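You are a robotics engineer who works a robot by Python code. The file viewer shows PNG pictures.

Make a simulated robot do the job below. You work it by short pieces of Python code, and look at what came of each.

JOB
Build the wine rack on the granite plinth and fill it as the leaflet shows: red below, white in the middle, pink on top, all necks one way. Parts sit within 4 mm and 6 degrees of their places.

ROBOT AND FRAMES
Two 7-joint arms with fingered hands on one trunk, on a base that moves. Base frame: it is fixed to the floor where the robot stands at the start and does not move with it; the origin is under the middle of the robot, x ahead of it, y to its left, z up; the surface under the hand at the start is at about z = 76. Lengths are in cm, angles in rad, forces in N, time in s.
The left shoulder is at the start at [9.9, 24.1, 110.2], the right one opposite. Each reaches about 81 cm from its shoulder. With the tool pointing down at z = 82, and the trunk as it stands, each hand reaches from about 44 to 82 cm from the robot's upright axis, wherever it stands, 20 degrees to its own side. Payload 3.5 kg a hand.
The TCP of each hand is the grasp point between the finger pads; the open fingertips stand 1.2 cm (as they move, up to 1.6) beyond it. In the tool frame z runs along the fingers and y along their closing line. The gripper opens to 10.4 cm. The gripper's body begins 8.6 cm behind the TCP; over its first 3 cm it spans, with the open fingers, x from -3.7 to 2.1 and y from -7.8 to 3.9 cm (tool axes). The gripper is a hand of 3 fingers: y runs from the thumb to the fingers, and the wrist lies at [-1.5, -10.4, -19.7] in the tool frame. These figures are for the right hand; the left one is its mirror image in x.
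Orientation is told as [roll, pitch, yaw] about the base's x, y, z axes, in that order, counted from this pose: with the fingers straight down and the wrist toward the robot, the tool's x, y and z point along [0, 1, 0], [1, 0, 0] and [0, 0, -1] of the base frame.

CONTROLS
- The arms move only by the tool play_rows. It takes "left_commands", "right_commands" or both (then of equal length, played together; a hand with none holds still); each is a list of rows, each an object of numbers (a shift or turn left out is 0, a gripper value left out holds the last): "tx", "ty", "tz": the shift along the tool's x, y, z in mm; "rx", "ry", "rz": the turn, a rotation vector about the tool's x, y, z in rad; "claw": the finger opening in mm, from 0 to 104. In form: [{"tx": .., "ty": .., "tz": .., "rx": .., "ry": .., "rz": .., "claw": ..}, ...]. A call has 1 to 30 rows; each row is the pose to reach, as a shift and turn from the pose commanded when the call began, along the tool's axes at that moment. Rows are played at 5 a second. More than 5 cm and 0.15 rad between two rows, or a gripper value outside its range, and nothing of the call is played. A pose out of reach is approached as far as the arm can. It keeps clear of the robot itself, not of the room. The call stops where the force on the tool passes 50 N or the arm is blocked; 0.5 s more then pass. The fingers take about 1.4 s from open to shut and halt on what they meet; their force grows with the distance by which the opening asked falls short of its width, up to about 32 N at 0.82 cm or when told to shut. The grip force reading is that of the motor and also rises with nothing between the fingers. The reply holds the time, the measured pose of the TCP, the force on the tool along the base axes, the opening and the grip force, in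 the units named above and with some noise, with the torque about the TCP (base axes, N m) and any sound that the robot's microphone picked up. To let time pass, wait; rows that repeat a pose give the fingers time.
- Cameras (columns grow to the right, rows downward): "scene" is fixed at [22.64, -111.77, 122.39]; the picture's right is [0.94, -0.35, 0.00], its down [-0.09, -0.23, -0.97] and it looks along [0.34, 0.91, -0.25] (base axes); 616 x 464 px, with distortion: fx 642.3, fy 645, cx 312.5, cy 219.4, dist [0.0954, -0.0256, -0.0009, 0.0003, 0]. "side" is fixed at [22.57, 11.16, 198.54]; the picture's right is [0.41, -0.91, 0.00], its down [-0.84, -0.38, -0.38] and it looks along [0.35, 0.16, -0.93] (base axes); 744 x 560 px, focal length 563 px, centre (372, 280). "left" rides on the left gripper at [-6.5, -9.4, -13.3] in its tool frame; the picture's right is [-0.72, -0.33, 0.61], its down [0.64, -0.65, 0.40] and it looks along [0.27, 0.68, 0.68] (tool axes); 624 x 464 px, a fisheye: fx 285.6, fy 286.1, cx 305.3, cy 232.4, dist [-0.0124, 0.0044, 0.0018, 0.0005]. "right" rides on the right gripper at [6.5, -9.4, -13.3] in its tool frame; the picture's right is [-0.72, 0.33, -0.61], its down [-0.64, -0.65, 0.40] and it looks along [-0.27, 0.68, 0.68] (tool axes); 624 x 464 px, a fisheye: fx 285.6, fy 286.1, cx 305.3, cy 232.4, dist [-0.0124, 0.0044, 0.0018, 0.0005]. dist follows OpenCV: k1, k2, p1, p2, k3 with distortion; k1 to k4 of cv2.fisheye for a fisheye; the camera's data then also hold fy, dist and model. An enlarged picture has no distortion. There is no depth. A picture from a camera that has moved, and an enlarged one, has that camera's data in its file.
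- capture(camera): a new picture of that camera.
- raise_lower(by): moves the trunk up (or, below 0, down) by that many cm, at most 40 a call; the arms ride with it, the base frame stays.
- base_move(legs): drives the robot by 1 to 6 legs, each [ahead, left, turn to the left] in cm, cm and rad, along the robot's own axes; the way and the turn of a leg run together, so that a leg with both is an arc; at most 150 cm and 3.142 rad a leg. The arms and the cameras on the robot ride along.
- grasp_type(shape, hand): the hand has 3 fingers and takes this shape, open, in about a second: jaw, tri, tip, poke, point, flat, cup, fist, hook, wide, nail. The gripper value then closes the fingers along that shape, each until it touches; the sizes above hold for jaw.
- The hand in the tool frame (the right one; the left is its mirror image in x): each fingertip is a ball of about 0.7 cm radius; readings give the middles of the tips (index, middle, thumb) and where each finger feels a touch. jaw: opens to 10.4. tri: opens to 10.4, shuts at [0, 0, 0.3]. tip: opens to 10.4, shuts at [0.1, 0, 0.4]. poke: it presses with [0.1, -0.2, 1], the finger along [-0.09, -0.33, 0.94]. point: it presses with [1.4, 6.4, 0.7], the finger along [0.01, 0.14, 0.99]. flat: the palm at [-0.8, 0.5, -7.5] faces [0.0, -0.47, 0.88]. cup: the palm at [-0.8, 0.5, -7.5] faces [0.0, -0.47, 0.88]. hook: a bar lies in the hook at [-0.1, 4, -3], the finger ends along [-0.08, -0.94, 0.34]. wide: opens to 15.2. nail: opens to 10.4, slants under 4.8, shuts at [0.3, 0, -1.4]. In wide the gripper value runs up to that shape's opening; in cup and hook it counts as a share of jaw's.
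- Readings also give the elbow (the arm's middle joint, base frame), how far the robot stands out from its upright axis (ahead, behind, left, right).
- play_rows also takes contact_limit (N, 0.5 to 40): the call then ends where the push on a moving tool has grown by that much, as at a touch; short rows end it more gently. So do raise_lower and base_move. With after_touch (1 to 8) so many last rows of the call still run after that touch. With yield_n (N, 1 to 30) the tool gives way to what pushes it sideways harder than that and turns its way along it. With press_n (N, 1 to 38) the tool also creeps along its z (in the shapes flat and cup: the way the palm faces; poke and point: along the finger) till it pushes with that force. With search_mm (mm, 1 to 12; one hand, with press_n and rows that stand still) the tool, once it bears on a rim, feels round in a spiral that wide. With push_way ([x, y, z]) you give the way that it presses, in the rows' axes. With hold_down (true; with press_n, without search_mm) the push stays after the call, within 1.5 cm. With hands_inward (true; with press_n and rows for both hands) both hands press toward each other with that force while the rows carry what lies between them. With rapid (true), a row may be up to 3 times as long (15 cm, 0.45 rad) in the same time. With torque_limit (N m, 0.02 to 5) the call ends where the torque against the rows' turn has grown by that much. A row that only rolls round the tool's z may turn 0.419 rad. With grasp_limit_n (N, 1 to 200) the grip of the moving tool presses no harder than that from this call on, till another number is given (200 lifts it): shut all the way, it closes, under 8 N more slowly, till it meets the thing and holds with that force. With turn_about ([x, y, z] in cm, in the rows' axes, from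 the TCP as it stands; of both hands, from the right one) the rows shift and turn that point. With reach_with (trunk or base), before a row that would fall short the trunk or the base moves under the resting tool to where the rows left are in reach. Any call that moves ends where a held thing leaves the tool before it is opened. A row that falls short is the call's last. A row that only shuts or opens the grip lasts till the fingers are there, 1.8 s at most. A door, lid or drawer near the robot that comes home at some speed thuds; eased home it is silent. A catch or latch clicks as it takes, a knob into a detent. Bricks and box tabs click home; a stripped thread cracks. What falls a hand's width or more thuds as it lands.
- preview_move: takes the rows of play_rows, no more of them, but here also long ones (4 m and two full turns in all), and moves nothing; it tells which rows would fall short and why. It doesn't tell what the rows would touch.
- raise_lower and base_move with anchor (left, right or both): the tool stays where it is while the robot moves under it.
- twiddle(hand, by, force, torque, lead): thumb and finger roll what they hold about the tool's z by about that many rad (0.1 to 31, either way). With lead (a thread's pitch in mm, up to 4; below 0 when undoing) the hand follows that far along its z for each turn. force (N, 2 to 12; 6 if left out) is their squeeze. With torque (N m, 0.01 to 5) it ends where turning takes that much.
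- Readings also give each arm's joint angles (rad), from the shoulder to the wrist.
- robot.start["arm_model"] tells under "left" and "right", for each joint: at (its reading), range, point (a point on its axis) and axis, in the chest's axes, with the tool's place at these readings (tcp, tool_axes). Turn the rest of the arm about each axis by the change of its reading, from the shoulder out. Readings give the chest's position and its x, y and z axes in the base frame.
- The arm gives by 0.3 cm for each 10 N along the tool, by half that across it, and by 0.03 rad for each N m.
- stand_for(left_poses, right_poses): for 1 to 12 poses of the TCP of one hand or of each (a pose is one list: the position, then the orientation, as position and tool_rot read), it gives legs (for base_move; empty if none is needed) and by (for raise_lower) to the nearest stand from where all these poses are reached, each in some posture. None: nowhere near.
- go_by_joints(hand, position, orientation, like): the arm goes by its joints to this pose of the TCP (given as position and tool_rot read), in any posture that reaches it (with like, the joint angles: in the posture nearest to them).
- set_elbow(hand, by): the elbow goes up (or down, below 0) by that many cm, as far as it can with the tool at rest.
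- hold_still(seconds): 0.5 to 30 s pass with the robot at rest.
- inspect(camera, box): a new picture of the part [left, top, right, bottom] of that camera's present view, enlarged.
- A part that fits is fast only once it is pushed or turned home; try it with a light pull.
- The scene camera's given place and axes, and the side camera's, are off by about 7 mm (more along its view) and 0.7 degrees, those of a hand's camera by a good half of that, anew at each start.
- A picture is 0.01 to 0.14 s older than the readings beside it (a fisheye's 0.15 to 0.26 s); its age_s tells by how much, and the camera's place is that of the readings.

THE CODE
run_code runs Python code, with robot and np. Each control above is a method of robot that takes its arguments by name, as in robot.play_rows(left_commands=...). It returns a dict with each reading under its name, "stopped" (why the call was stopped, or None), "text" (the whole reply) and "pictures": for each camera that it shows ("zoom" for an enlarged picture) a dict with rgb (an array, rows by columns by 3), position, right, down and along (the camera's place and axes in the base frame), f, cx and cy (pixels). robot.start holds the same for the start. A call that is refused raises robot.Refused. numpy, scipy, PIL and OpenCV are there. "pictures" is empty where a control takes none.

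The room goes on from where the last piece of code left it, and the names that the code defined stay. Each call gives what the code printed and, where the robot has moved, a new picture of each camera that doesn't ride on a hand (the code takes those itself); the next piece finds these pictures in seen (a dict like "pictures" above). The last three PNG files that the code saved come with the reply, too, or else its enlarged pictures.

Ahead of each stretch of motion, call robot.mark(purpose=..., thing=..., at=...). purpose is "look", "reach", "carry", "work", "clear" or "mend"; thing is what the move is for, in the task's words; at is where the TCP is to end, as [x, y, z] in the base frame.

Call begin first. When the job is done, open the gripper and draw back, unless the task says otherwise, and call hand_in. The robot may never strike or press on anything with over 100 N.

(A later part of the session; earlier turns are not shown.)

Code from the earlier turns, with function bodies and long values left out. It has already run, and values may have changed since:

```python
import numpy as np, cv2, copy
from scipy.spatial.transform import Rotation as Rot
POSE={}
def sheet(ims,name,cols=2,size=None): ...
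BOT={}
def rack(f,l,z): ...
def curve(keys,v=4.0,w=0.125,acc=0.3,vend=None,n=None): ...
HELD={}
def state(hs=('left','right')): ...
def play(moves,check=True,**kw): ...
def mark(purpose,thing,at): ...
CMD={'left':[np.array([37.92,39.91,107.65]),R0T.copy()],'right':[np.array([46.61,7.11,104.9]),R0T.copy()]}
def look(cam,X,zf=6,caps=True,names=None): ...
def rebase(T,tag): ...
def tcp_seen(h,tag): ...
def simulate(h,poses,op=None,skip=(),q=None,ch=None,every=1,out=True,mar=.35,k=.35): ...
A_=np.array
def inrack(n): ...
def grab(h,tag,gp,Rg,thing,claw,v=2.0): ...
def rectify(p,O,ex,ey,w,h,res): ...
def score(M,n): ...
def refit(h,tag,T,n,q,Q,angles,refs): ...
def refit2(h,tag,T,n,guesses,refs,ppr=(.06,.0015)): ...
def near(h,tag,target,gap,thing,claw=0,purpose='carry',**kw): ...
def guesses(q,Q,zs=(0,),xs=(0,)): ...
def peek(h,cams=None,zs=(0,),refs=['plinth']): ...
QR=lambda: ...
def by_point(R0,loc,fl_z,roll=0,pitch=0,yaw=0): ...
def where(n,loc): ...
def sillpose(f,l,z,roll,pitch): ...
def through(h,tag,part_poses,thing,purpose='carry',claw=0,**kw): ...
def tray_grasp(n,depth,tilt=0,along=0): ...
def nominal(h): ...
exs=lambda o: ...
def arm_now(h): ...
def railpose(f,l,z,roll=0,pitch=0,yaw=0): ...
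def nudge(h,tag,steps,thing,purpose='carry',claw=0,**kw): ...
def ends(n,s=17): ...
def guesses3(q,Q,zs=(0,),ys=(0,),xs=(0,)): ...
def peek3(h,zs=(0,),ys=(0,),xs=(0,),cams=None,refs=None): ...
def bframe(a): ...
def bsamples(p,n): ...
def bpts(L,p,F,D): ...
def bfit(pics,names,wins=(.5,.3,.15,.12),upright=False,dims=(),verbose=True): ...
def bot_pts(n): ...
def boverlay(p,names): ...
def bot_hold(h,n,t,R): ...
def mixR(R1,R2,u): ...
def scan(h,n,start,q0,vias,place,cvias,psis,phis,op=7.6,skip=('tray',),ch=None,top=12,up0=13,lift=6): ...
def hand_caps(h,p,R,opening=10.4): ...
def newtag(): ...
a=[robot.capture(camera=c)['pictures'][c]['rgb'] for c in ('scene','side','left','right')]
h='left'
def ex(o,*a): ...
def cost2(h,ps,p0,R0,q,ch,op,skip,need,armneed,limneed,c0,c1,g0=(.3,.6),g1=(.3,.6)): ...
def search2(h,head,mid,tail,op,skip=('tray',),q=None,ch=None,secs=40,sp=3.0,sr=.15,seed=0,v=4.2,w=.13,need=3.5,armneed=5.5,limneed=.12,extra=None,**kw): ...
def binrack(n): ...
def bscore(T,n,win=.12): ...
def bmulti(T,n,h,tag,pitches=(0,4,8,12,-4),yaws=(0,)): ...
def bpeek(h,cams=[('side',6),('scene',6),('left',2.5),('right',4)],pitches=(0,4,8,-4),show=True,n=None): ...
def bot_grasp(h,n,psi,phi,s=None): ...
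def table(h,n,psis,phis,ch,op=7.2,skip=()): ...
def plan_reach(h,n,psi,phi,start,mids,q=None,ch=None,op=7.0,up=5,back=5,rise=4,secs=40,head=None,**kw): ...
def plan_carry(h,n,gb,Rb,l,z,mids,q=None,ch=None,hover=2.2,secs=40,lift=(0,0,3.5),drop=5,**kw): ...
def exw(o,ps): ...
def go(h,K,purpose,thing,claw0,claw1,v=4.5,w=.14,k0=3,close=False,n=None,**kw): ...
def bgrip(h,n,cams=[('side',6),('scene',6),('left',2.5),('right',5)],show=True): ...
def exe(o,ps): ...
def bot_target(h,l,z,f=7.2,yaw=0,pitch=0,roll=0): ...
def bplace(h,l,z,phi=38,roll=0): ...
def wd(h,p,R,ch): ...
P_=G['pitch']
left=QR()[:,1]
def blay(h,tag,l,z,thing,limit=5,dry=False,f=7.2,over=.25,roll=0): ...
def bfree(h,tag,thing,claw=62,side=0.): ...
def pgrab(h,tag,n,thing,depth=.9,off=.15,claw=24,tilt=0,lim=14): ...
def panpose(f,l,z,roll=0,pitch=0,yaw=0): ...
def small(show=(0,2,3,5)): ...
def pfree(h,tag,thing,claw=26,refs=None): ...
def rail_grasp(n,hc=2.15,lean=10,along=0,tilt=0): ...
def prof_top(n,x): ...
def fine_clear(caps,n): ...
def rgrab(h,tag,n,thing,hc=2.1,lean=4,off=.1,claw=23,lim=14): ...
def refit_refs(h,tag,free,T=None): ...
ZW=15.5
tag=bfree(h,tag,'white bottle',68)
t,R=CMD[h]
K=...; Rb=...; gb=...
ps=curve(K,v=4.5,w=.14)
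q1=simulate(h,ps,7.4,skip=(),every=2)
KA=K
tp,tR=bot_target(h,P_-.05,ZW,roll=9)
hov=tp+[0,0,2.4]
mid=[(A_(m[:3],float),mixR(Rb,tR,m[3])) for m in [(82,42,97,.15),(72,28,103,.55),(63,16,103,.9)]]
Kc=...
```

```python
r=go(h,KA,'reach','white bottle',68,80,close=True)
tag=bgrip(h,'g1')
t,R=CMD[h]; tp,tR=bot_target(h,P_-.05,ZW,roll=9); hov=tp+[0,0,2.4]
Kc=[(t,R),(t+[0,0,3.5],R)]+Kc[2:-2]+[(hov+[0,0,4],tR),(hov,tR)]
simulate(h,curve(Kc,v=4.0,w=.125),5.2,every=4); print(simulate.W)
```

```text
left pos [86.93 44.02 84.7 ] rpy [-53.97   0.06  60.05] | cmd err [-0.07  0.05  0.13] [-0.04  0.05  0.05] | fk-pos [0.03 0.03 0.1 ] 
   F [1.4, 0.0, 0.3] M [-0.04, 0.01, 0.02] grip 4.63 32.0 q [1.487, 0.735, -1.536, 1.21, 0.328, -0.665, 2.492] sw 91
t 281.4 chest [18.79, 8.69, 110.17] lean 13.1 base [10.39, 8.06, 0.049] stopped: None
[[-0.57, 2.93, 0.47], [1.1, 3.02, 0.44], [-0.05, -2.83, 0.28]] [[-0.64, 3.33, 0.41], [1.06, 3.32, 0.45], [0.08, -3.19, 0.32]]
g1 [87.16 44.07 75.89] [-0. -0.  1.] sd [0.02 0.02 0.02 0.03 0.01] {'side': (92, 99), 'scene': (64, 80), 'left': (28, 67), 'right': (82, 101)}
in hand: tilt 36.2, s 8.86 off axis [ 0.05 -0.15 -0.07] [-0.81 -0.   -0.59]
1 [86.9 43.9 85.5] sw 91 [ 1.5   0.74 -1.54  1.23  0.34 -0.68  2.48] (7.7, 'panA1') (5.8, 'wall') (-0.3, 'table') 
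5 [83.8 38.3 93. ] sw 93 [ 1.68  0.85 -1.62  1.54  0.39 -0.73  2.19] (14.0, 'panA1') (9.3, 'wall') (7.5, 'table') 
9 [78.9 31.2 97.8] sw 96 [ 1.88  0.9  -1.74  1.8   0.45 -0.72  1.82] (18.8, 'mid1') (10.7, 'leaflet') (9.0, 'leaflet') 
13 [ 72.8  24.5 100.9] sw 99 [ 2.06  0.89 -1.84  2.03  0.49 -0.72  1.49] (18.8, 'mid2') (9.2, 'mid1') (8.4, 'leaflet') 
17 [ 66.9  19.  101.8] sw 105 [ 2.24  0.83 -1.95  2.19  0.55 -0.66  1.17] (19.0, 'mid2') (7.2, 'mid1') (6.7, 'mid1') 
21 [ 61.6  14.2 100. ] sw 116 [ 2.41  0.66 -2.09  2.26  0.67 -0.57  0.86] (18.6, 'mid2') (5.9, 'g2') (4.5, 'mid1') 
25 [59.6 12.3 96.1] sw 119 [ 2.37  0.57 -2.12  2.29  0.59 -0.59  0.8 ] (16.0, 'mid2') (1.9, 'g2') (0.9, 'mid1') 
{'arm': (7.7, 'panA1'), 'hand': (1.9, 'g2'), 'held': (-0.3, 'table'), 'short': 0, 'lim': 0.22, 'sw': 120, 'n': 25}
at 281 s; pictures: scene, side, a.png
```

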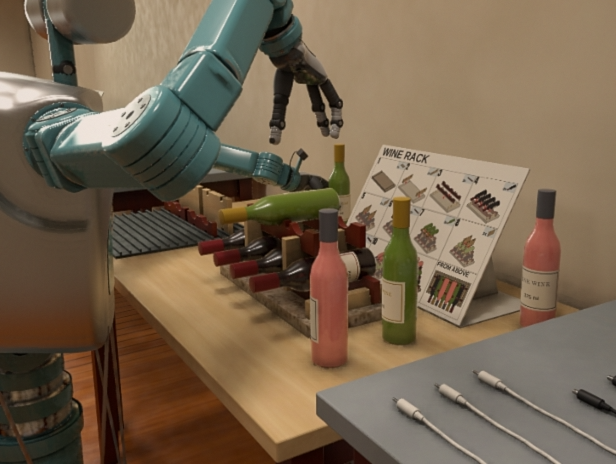

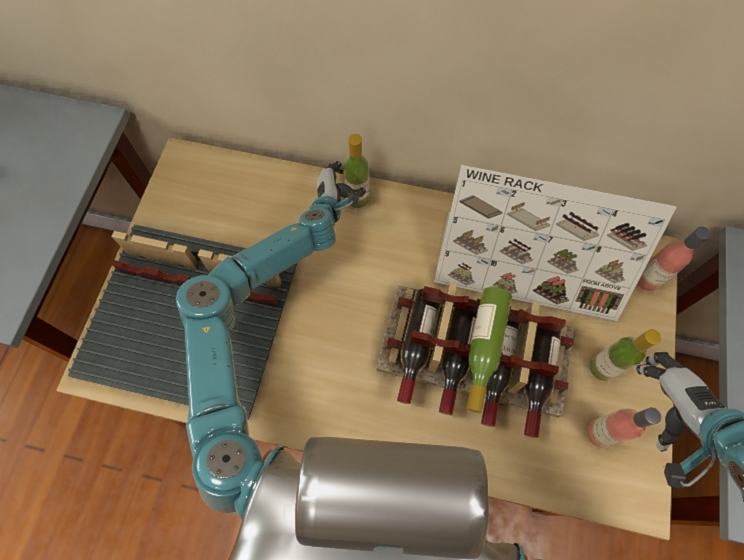

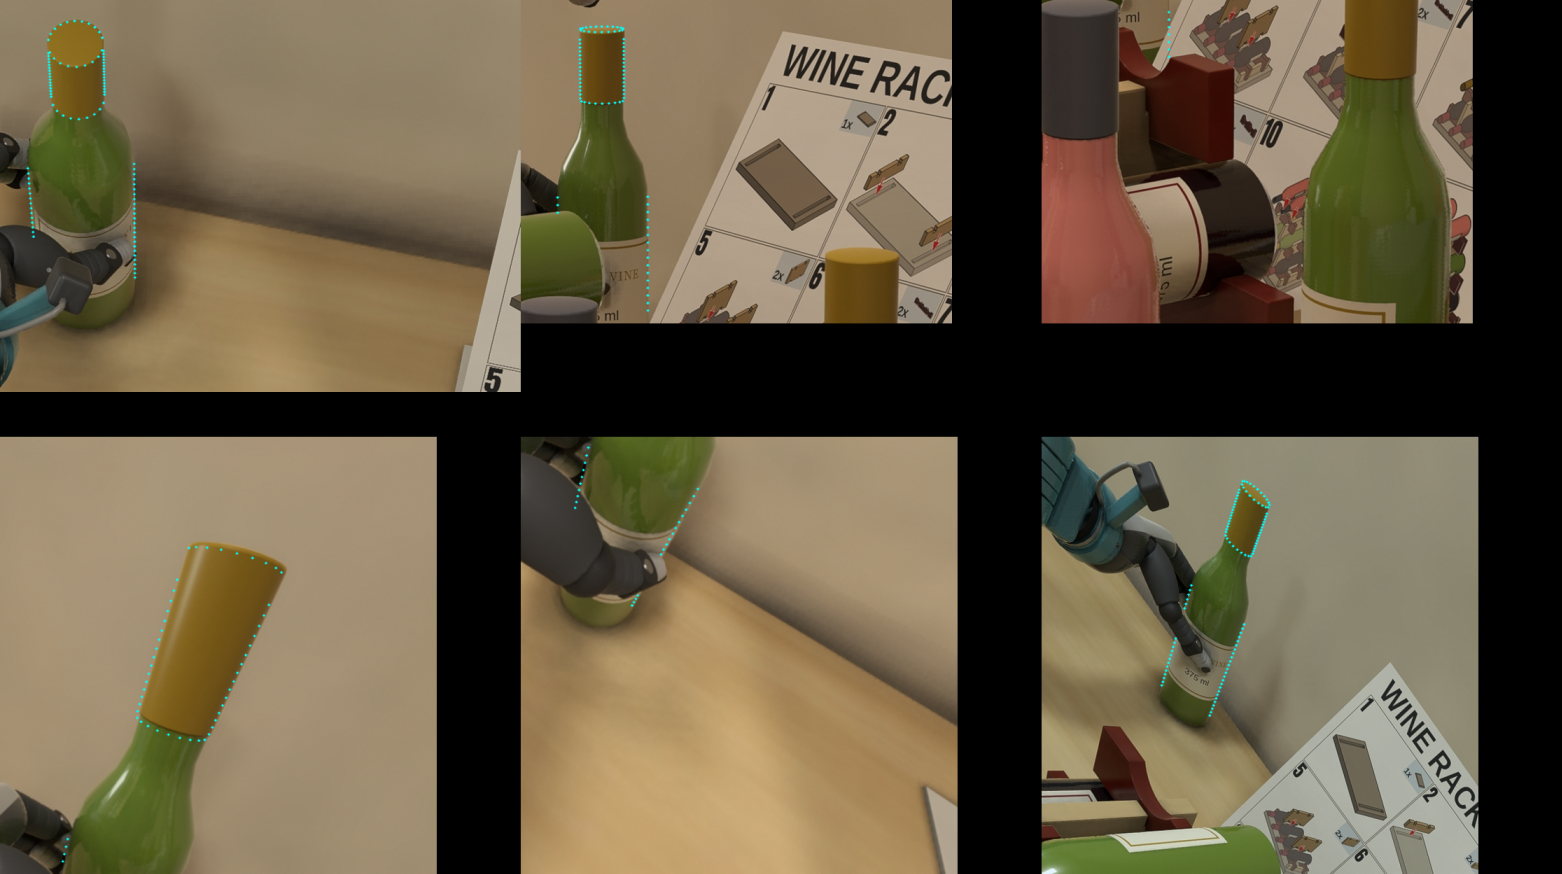

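```python
r=go(h,Kc,'carry','white bottle',0,0,v=4.0,w=.125)
tag=bpeek(h,pitches=(0,4,-4,8))
```

```text
left pos [59.59 12.44 95.92] rpy [ 36.04  -8.77 -80.16] | cmd err [-0.01  0.12 -0.16] [ 0.21  0.15 -0.04] | fk-pos [-0.18 -0.09  0.05] 
   F [0.2, -0.3, -6.5] M [-0.01, -0.03, 0.01] grip 4.35 32.0 q [2.381, 0.562, -2.142, 2.293, 0.579, -0.585, 0.817] sw 120
t 286.6 chest [18.7, 8.53, 110.24] lean 13.1 base [10.39, 8.06, 0.049] stopped: None
[[-0.69, 2.87, 0.37], [1.14, 2.82, 0.4], [-0.18, -2.95, 0.31]] [[-0.73, 3.23, 0.44], [1.11, 3.24, 0.37], [-0.17, -3.25, 0.21]]
[(185, 253), (110, 180), (176, 244), (116, 181)]
   {'side179': (342, 0.027), 'scene179': (189, 0.015), 'left179': (331, 0.031), 'right179': (477, 0.021)}
g1 [67.95 14.02 95.58] [-0.98 -0.19 -0.01] sd [0.01 0.01 0.01 0.01 0.01] {'side': (80, 87), 'scene': (49, 52), 'left': (46, 60), 'right': (16, 29)}
g1 base [ 6.87  8.91 17.47] rear rail [ 8.86 17.45] front rail [ 8.67 17.38] yaw 1.2 pitch -0.4
in hand: tilt 35.5, s 8.63 off axis [ 0.36  0.05 -0.5 ]
at 287 s; pictures: scene, side, a.png
```

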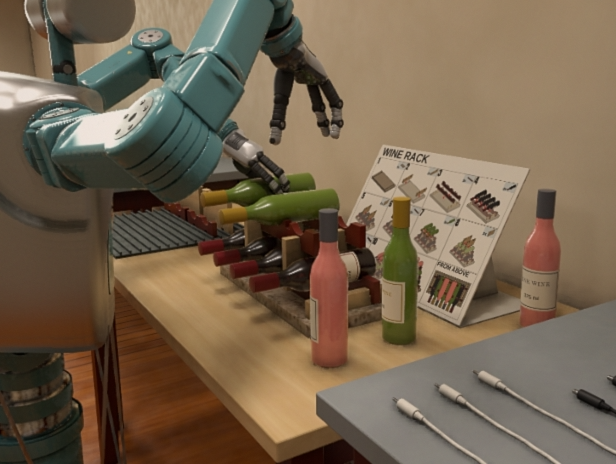

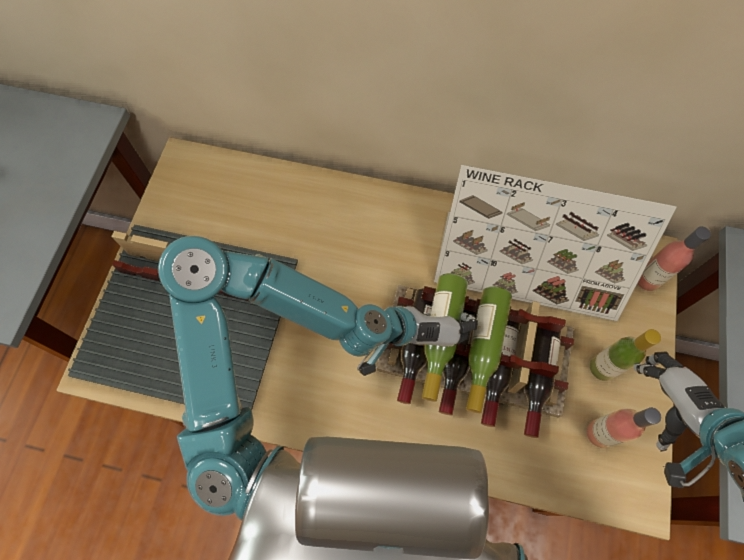

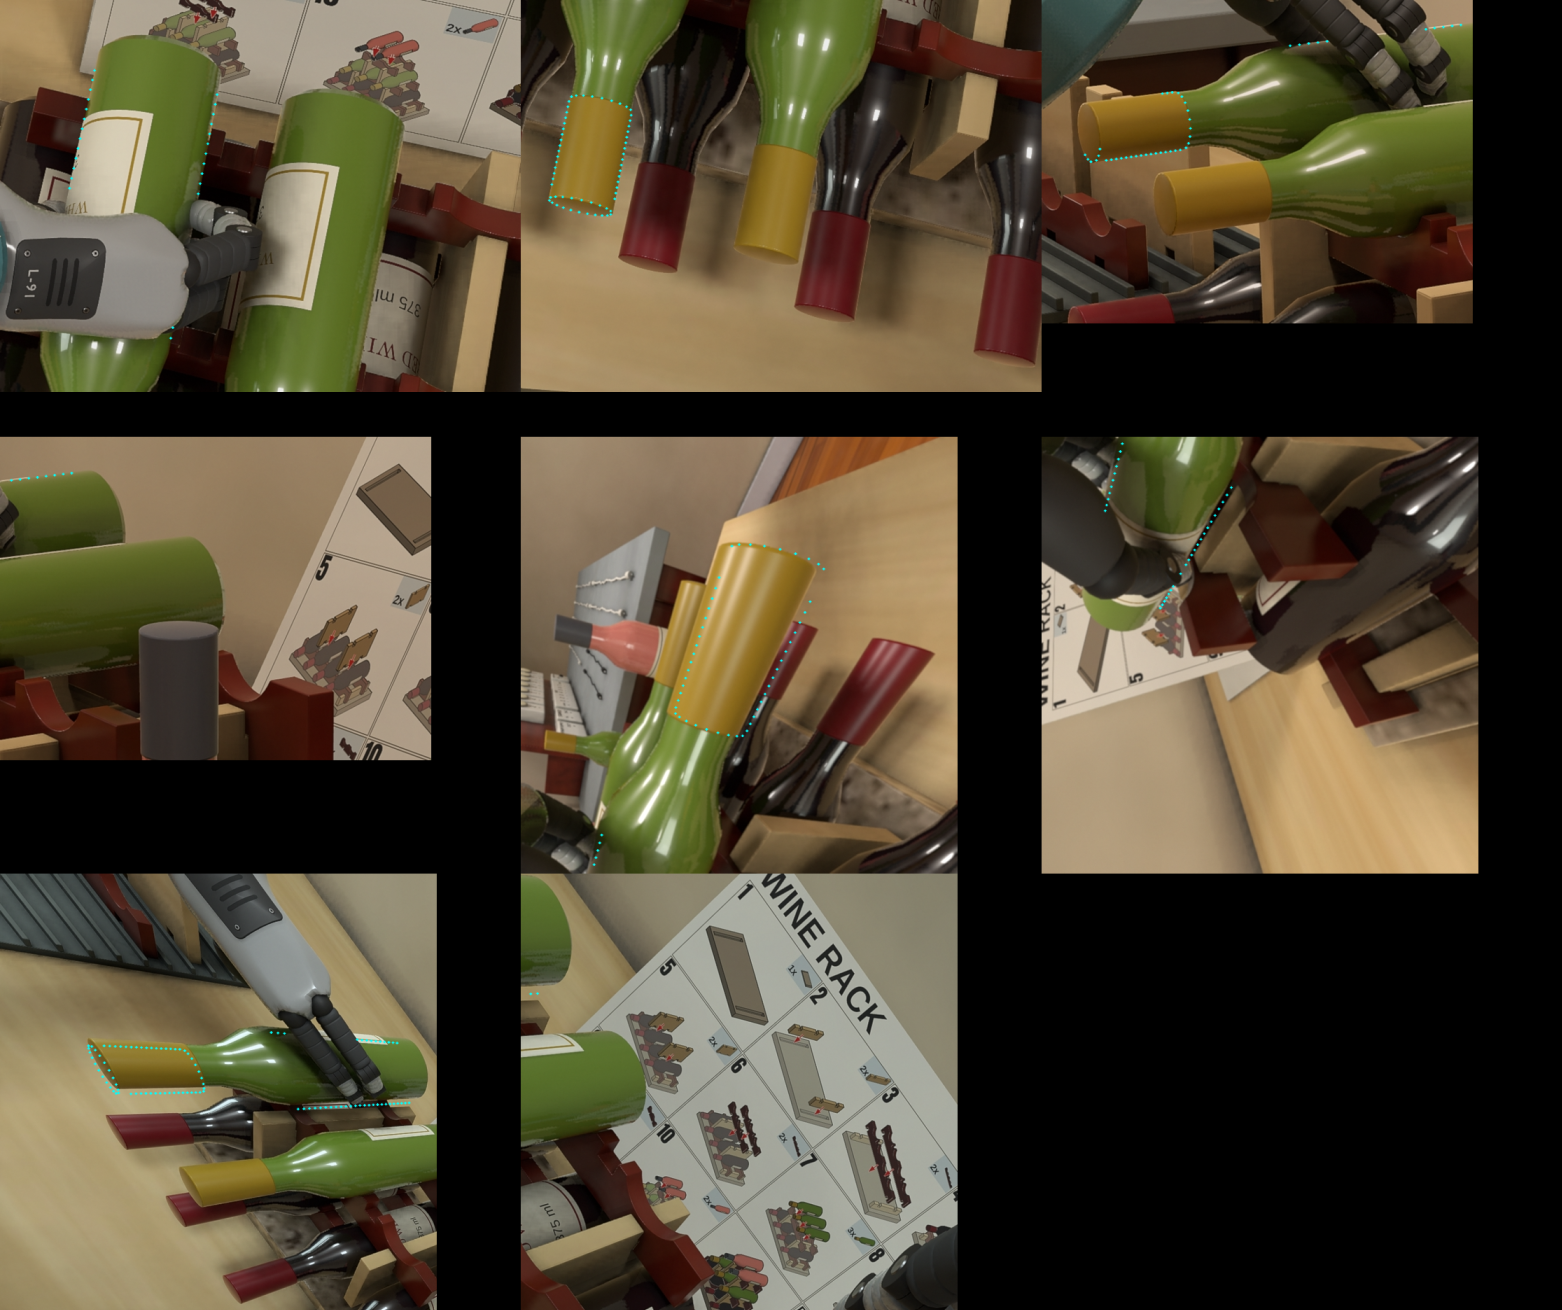

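```python
for k in ('left'+tag,'right'+tag,'left177','right177'): print(k,POSE[k][:3],np.degrees(POSE[k][3:]))
T=bpeek.T; b0=dict(BOT['g1']); out=[]
for dz in (0,.2,.4):
    for dl in (0,-.2):
        BOT['g1'].update(p=b0['p']+[0,0,dz]+left*dl,a=b0['a']); bfit(T,['g1'],wins=(.35,.25,.15,.12)); binrack('g1')
```

```text
left179 [-0.05  0.02  0.2 ] [-0.13  0.04  0.17]
right179 [ 0.01 -0.04 -0.01] [ 0.02  0.02 -0.03]
left177 [-0.05  0.01 -0.11] [-0.05  0.04  0.08]
right177 [-0.   -0.03 -0.02] [ 0.01 -0.02 -0.02]
g1 [67.95 14.02 95.58] [-0.98 -0.19 -0.01] sd [0.01 0.01 0.01 0.01 0.01] {'side': (80, 87), 'scene': (49, 52), 'left': (46, 60), 'right': (16, 29)}
g1 base [ 6.87  8.91 17.47] rear rail [ 8.86 17.45] front rail [ 8.67 17.38] yaw 1.2 pitch -0.4
g1 [68.06 13.43 95.7 ] [-0.99 -0.16 -0.01] sd [0.01 0.02 0.01 0.01 0.02] {'side': (54, 67), 'scene': (50, 53), 'left': (53, 68), 'right': (34, 42)}
g1 base [ 6.87  8.3  17.59] rear rail [ 8.32 17.56] front rail [ 8.4  17.44] yaw -0.4 pitch -0.7
g1 [68.   14.01 95.66] [-0.98 -0.19  0.  ] sd [0.01 0.01 0.02 0.02 0.01] {'side': (62, 79), 'scene': (11, 24), 'left': (70, 81), 'right': (33, 69)}
g1 base [ 6.91  8.89 17.54] rear rail [ 8.85 17.55] front rail [ 8.67 17.58] yaw 1.1 pitch 0.2
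g1 [68.   13.99 95.57] [-0.98 -0.19  0.01] sd [0.01 0.01 0.01 0.02 0.01] {'side': (60, 79), 'scene': (12, 25), 'left': (68, 80), 'right': (34, 73)}
g1 base [ 6.91  8.87 17.45] rear rail [ 8.84 17.47] front rail [ 8.66 17.55] yaw 1.0 pitch 0.5
g1 [67.99 14.06 96.22] [-0.98 -0.19 -0.02] sd [0.01 0.01 0.02 0.02 0.01] {'side': (59, 81), 'scene': (5, 14), 'left': (63, 73), 'right': (52, 94)}
g1 base [ 6.91  8.95 18.11] rear rail [ 8.9  18.06] front rail [ 8.69 17.84] yaw 1.2 pitch -1.3
g1 [68.   14.   95.66] [-0.98 -0.19  0.  ] sd [0.01 0.01 0.02 0.02 0.01] {'side': (63, 78), 'scene': (11, 23), 'left': (70, 81), 'right': (34, 73)}
g1 base [ 6.91  8.89 17.54] rear rail [ 8.85 17.55] front rail [ 8.67 17.59] yaw 1.1 pitch 0.2
at 287 s; pictures: none, as the robot has not moved
```

```python
BOT['g1'].update(p=rack(6.9,8.85,17.72),a=QR()@A_([-np.cos(.02),-.02,-.008]))
c=BOT['g1']['p']+BOT['g1']['a']*21; ims=[]
for cam,zf in (('side',6),('scene',6),('right',6)):
    p=look(cam,c,zf); p['occ']=[]; p['pose']=cam+tag if cam=='right' else None
    if cam=='right': rebase([p],tag)
    ims.append(boverlay(p,['g1']))
sheet(ims,'a.png',2)
```

```text
at 287 s; pictures: a.png
```

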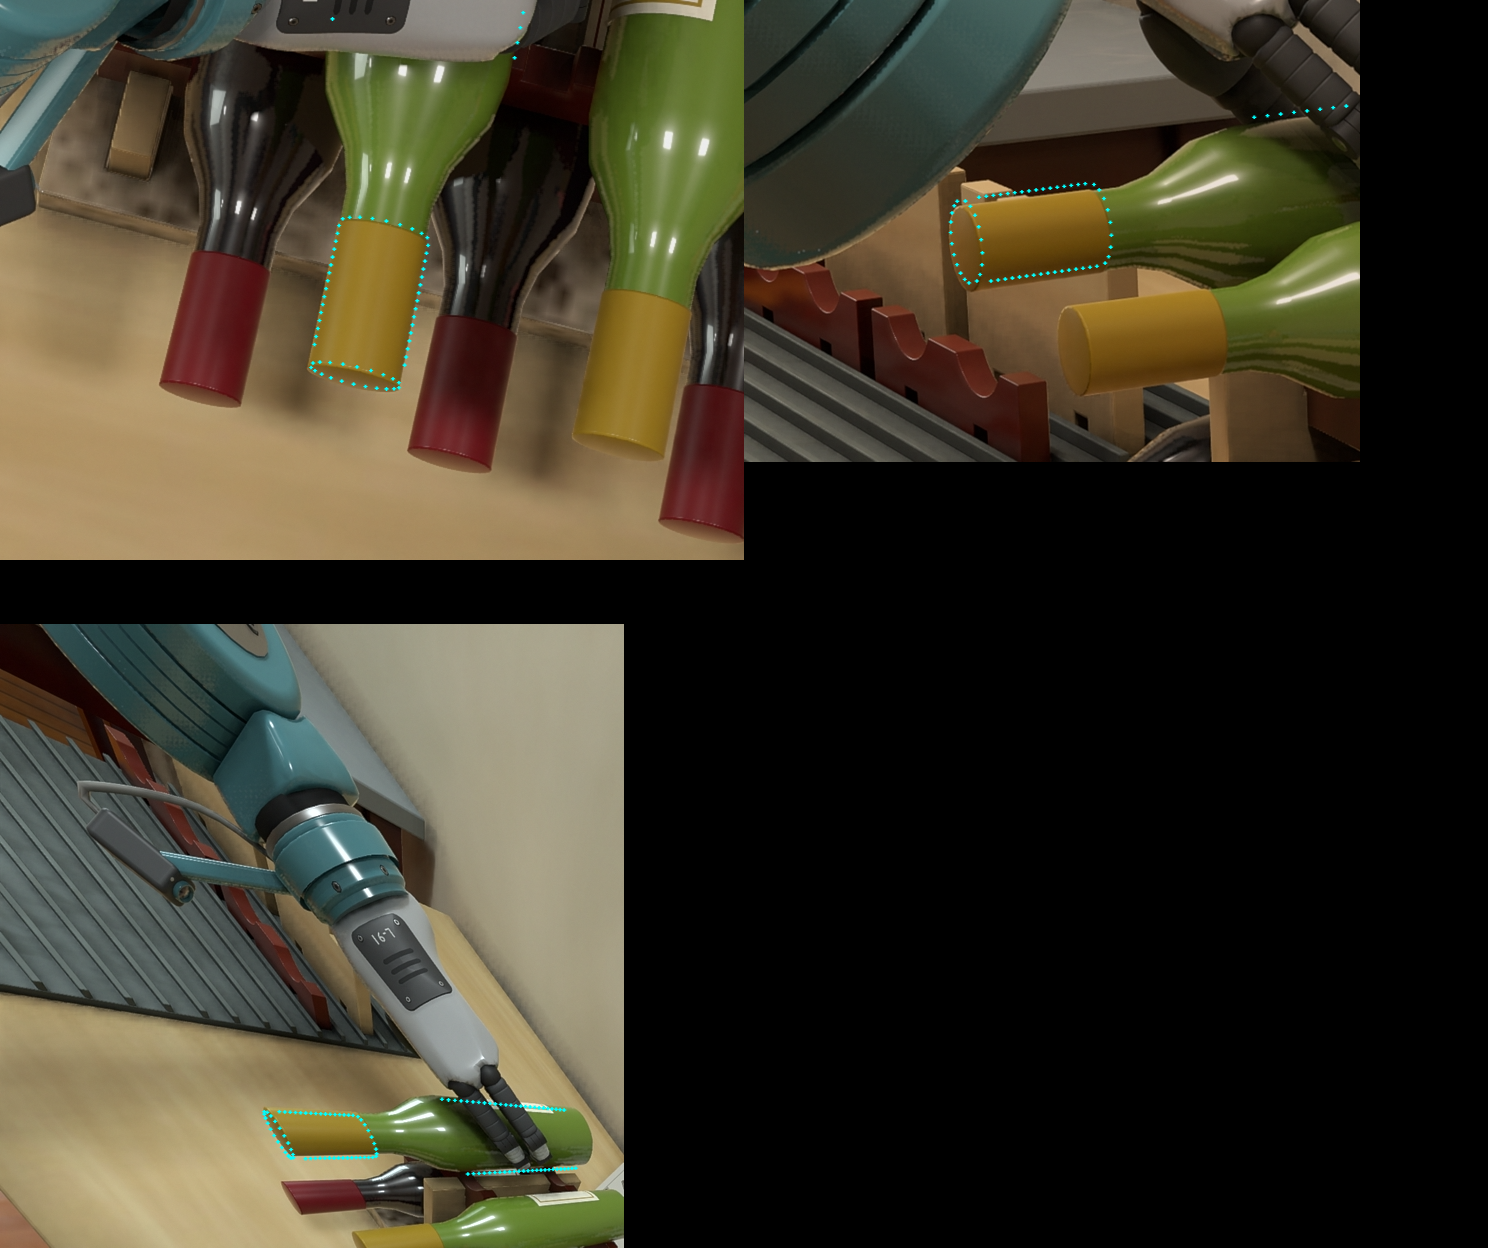

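```python
import inspect as _i
print(BOT['g1'], binrack('g1'))
```

```text
g1 base [ 6.9   8.85 17.72] rear rail [ 8.81 17.7 ] front rail [ 8.62 17.63] yaw 1.1 pitch -0.5
{'p': array([67.99, 13.97, 95.83]), 'a': array([-0.98, -0.19, -0.01])} None
at 287 s; pictures: none, as the robot has not moved
```

```python
h='left'
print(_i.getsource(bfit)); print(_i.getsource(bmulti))
BOT['g1']['p']=rack(6.88,8.85,17.55)
a=QR()@Rot.from_euler('z',1.1,degrees=True).as_matrix()@A_([-1.,0,0]); BOT['g1']['a']=a
binrack('g1')
print(POSE.get('left179'))
t,R=tcp_seen(h,tag); bot_hold(h,'g1',t,R); print(t, HELD[h][1])
T=bpeek.T
sheet([boverlay(p,['g1']) for p in T][:6],'a.png',3,size=.8)
```

```text
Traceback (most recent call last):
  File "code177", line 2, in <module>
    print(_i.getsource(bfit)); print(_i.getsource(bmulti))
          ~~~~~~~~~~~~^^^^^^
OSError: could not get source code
at 287 s; pictures: none, as the robot has not moved
```

```python
h='left'
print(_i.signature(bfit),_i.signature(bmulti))
BOT['g1']['p']=rack(6.88,8.85,17.55)
a=QR()@Rot.from_euler('z',1.1,degrees=True).as_matrix()@A_([-1.,0,0]); BOT['g1']['a']=a
binrack('g1')
print(POSE.get('left179'))
t,R=tcp_seen(h,tag); bot_hold(h,'g1',t,R); print(t, HELD[h][1])
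T=bpeek.T
sheet([boverlay(p,['g1']) for p in T][:6],'a.png',3,size=.8)
```

```text
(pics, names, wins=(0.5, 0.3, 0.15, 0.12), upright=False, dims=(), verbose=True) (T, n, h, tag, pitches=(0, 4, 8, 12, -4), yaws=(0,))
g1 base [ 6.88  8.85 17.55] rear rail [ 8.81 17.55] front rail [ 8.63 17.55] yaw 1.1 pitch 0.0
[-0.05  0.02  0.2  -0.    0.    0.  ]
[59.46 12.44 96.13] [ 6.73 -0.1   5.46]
at 287 s; pictures: a.png
```

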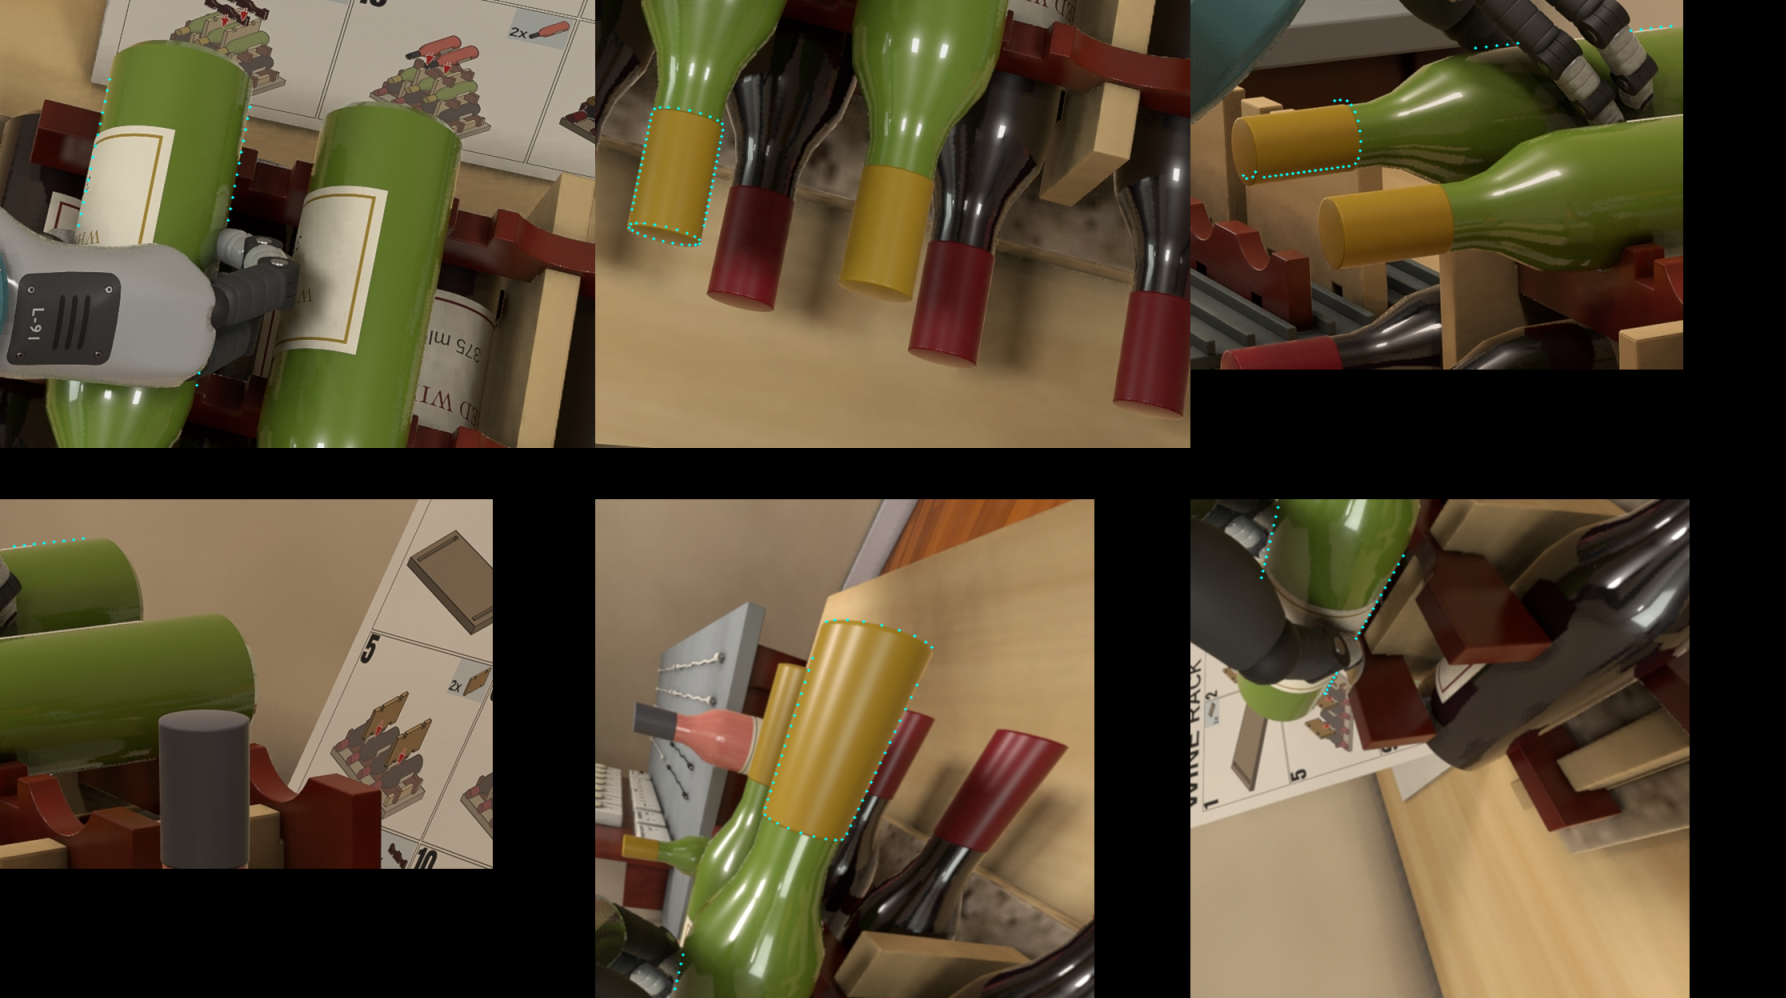

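```python
blay(h,tag,P_-.05,ZW,'white bottle',roll=9,over=.15,dry=True)
r=blay(h,tag,P_-.05,ZW,'white bottle',roll=9,over=.15)
print(r['stopped'])
tag=bpeek(h,pitches=(0,4,-4))
```

```text
{'arm': (14.1, 'mid2'), 'hand': (1.0, 'g2'), 'held': (-1.6, 'mid1'), 'short': 0, 'lim': 0.22, 'sw': 119, 'n': 8}
{'arm': (14.1, 'mid2'), 'hand': (1.0, 'g2'), 'held': (-1.6, 'mid1'), 'short': 0, 'lim': 0.22, 'sw': 119, 'n': 8}
left pos [60.   12.07 93.95] rpy [ 35.87  -9.34 -80.9 ] | cmd err [ 0.19 -0.21  0.02] [-0.36  0.11  0.17] | fk-pos [-0.1   0.04  0.08] 
   F [0.7, -0.8, -2.9] M [0.04, 0.0, 0.0] grip 4.39 31.8 q [2.292, 0.567, -2.133, 2.269, 0.501, -0.588, 0.815] sw 118
t 288.6 chest [18.67, 8.52, 110.25] lean 13.0 base [10.39, 8.06, 0.049] stopped: None
[[-0.57, 2.86, 0.43], [1.03, 2.9, 0.42], [-0.03, -2.91, 0.19]]
None
[(254, 306), (254, 306), (132, 203)]
   {'side180': (360, 0.028), 'scene180': (213, 0.018), 'left180': (269, 0.025), 'right180': (404, 0.02)}
g1 [68.55 13.47 93.64] [-0.99 -0.15  0.  ] sd [0.01 0.01 0.01 0.01 0.01] {'side': (85, 88), 'scene': (57, 60), 'left': (68, 80), 'right': (84, 93)}
g1 base [ 7.36  8.26 15.52] rear rail [ 8.31 15.52] front rail [ 8.5  15.53] yaw -1.1 pitch 0.0
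in hand: tilt 36.0, s 8.71 off axis [ 0.17 -0.   -0.23]
at 289 s; pictures: scene, side, a.png
```

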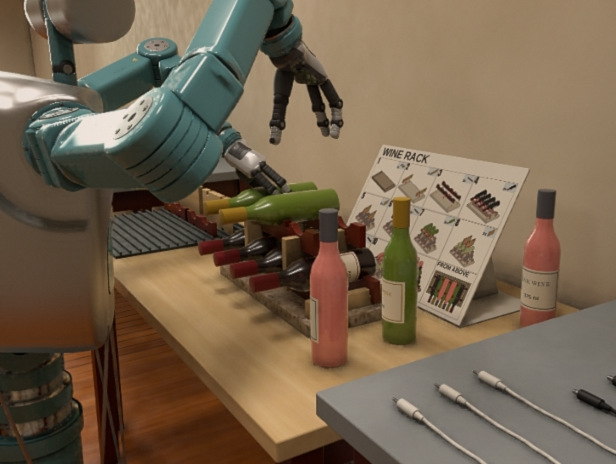

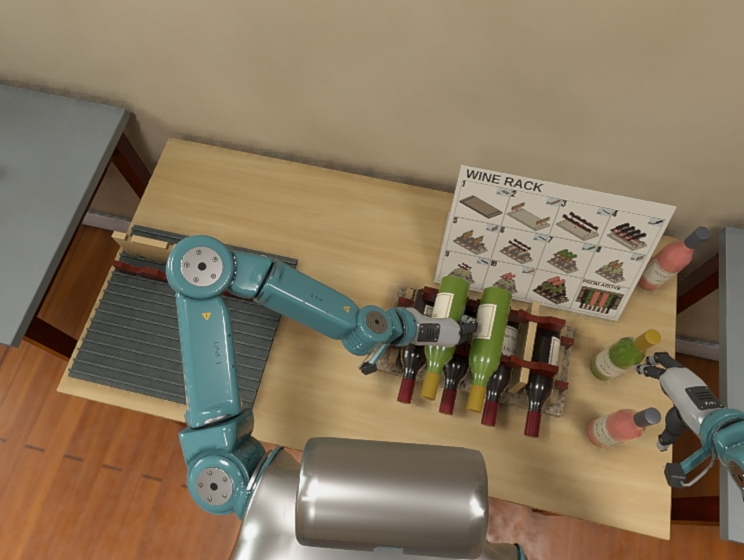

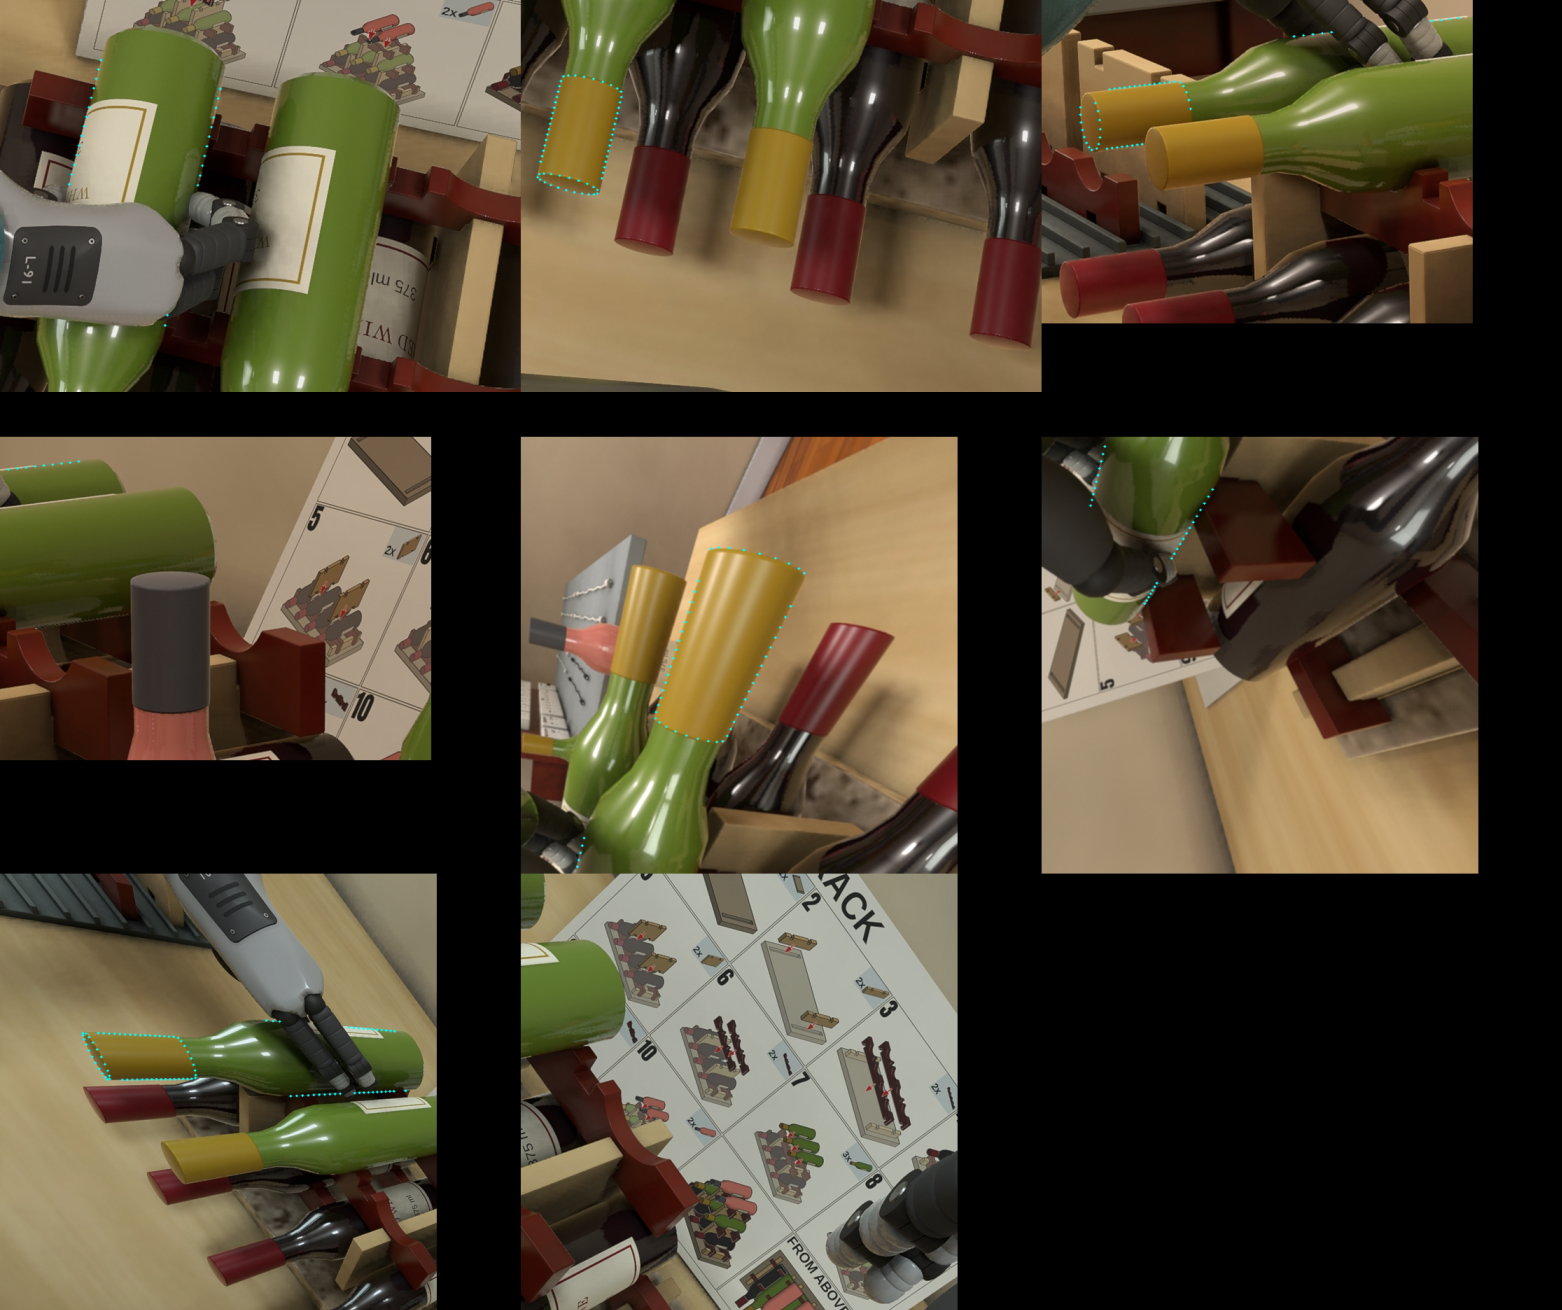

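```python
t,R=tcp_seen(h,tag); CMD[h]=[t,R]; tp,tR=bot_target(h,P_-.07,ZW-.02,f=7.2,roll=9)
print((tp-t)@QR(), np.degrees(Rot.from_matrix(tR@R.T).as_rotvec()))
mark('carry','white bottle',tp); r=play({h:([(tp,tR)],0)},contact_limit=5); state([h])
tag=bpeek(h,pitches=(0,),show=False)
```

```text
[-0.16  0.01 -0.05] [0.28 0.02 1.12]
left pos [59.83 12.2  93.79] rpy [ 36.27  -8.94 -80.16] | cmd err [ 0.06 -0.01 -0.09] [ 0.12 -0.31 -0.32] | fk-pos [-0.03 -0.08  0.13] 
   F [2.0, -0.7, -0.3] M [0.01, -0.03, -0.02] grip 4.39 31.9 q [2.288, 0.559, -2.128, 2.278, 0.497, -0.62, 0.824] sw 118
t 289.3 chest [18.68, 8.53, 110.25] lean 13.0 base [10.39, 8.06, 0.049] stopped: None
[(241, 318)]
   {'side181': (337, 0.025), 'scene181': (209, 0.024), 'left181': (247, 0.024), 'right181': (408, 0.02)}
g1 [68.5  13.61 93.57] [-0.99 -0.16  0.  ] sd [0.01 0.01 0.01 0.01 0.01] {'side': (83, 87), 'scene': (54, 59), 'left': (61, 75), 'right': (79, 95)}
g1 base [ 7.34  8.41 15.46] rear rail [ 8.42 15.47] front rail [ 8.47 15.51] yaw -0.3 pitch 0.2
in hand: tilt 36.5, s 8.80 off axis [ 0.13 -0.   -0.17]
at 289 s; pictures: scene, side, 1634_zoom.png, 1636_zoom.png, 1637_zoom.png
```

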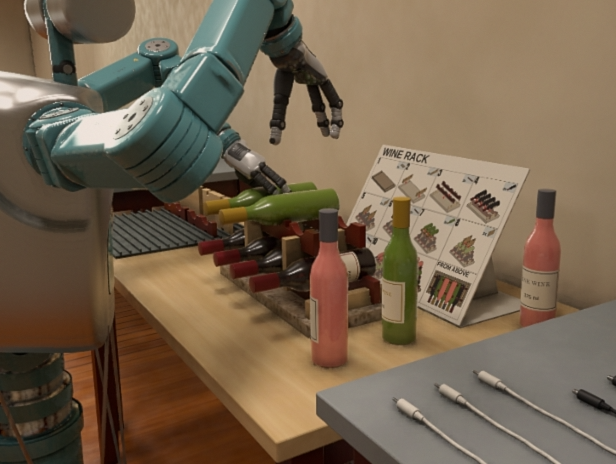

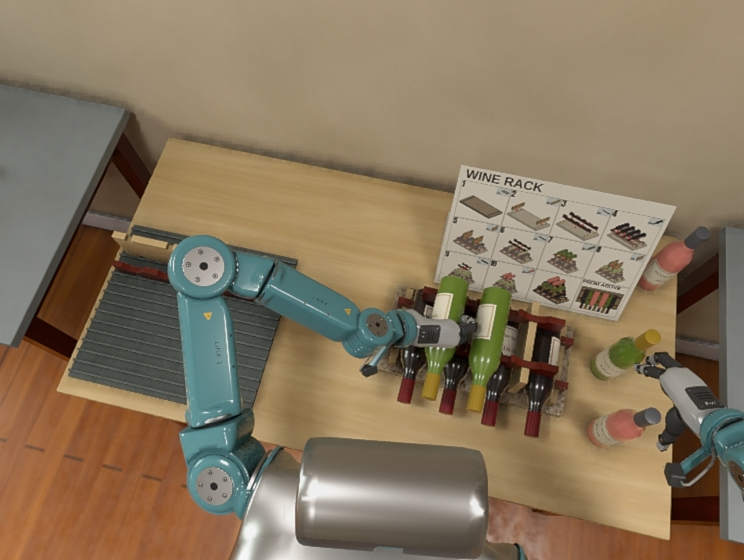

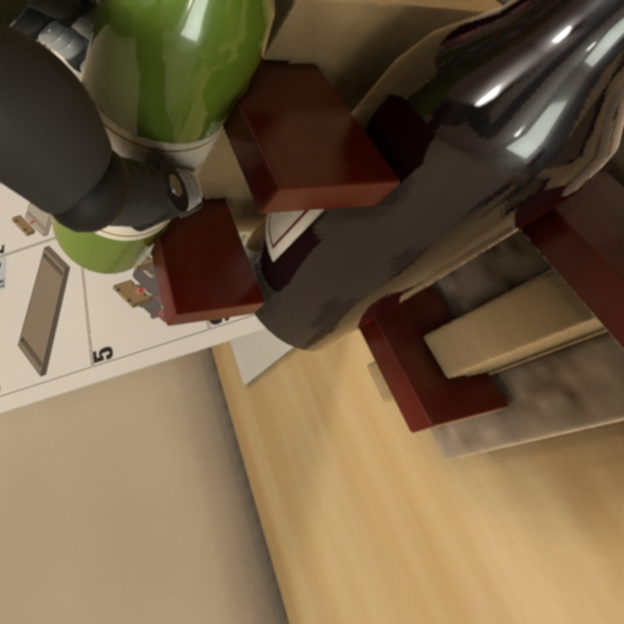

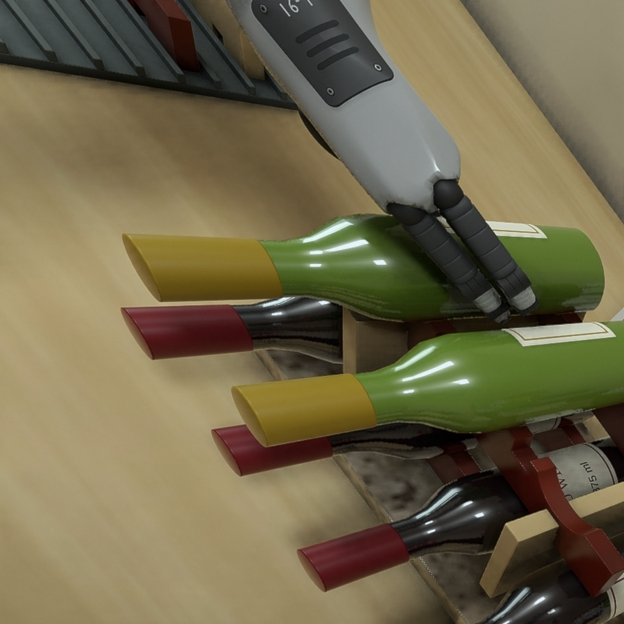

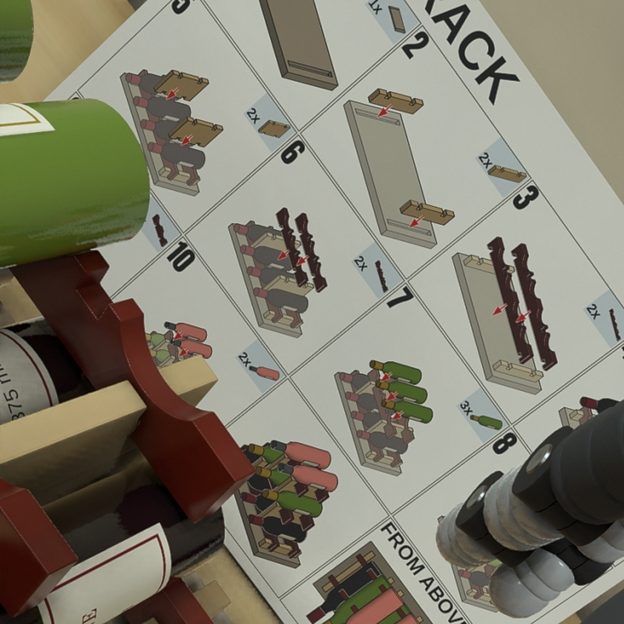

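```python
t,R=tcp_seen(h,tag); CMD[h]=[t,R]; tp=t+QR()@A_([-.12,0.02,.06])
mark('carry','white bottle',tp); r=play({h:([(tp,R)],0)},contact_limit=5); state([h])
tag=bpeek(h,pitches=(0,),show=False)
```

```text
left pos [59.72 12.35 93.84] rpy [ 36.27  -8.94 -80.16] | cmd err [ 0.03  0.14 -0.04] [-0.02 -0.02  0.08] | fk-pos [-0.09 -0.26  0.07] 
   F [3.0, -1.5, -1.9] M [0.01, 0.0, -0.03] grip 4.39 32.4 q [2.288, 0.56, -2.126, 2.283, 0.499, -0.623, 0.826] sw 118
t 290.0 chest [18.69, 8.53, 110.24] lean 13.1 base [10.39, 8.06, 0.049] stopped: None
[(247, 320)]
   {'side182': (345, 0.032), 'scene182': (216, 0.027), 'left182': (252, 0.025), 'right182': (416, 0.02)}
g1 [68.38 13.59 93.58] [-0.99 -0.16  0.  ] sd [0.01 0.01 0.01 0.01 0.01] {'side': (86, 88), 'scene': (53, 59), 'left': (64, 76), 'right': (65, 95)}
g1 base [ 7.22  8.41 15.46] rear rail [ 8.42 15.47] front rail [ 8.47 15.5 ] yaw -0.3 pitch 0.2
in hand: tilt 36.4, s 8.81 off axis [ 0.11 -0.02 -0.16]
at 290 s; pictures: scene, side, 1649_zoom.png, 1651_zoom.png, 1652_zoom.png
```

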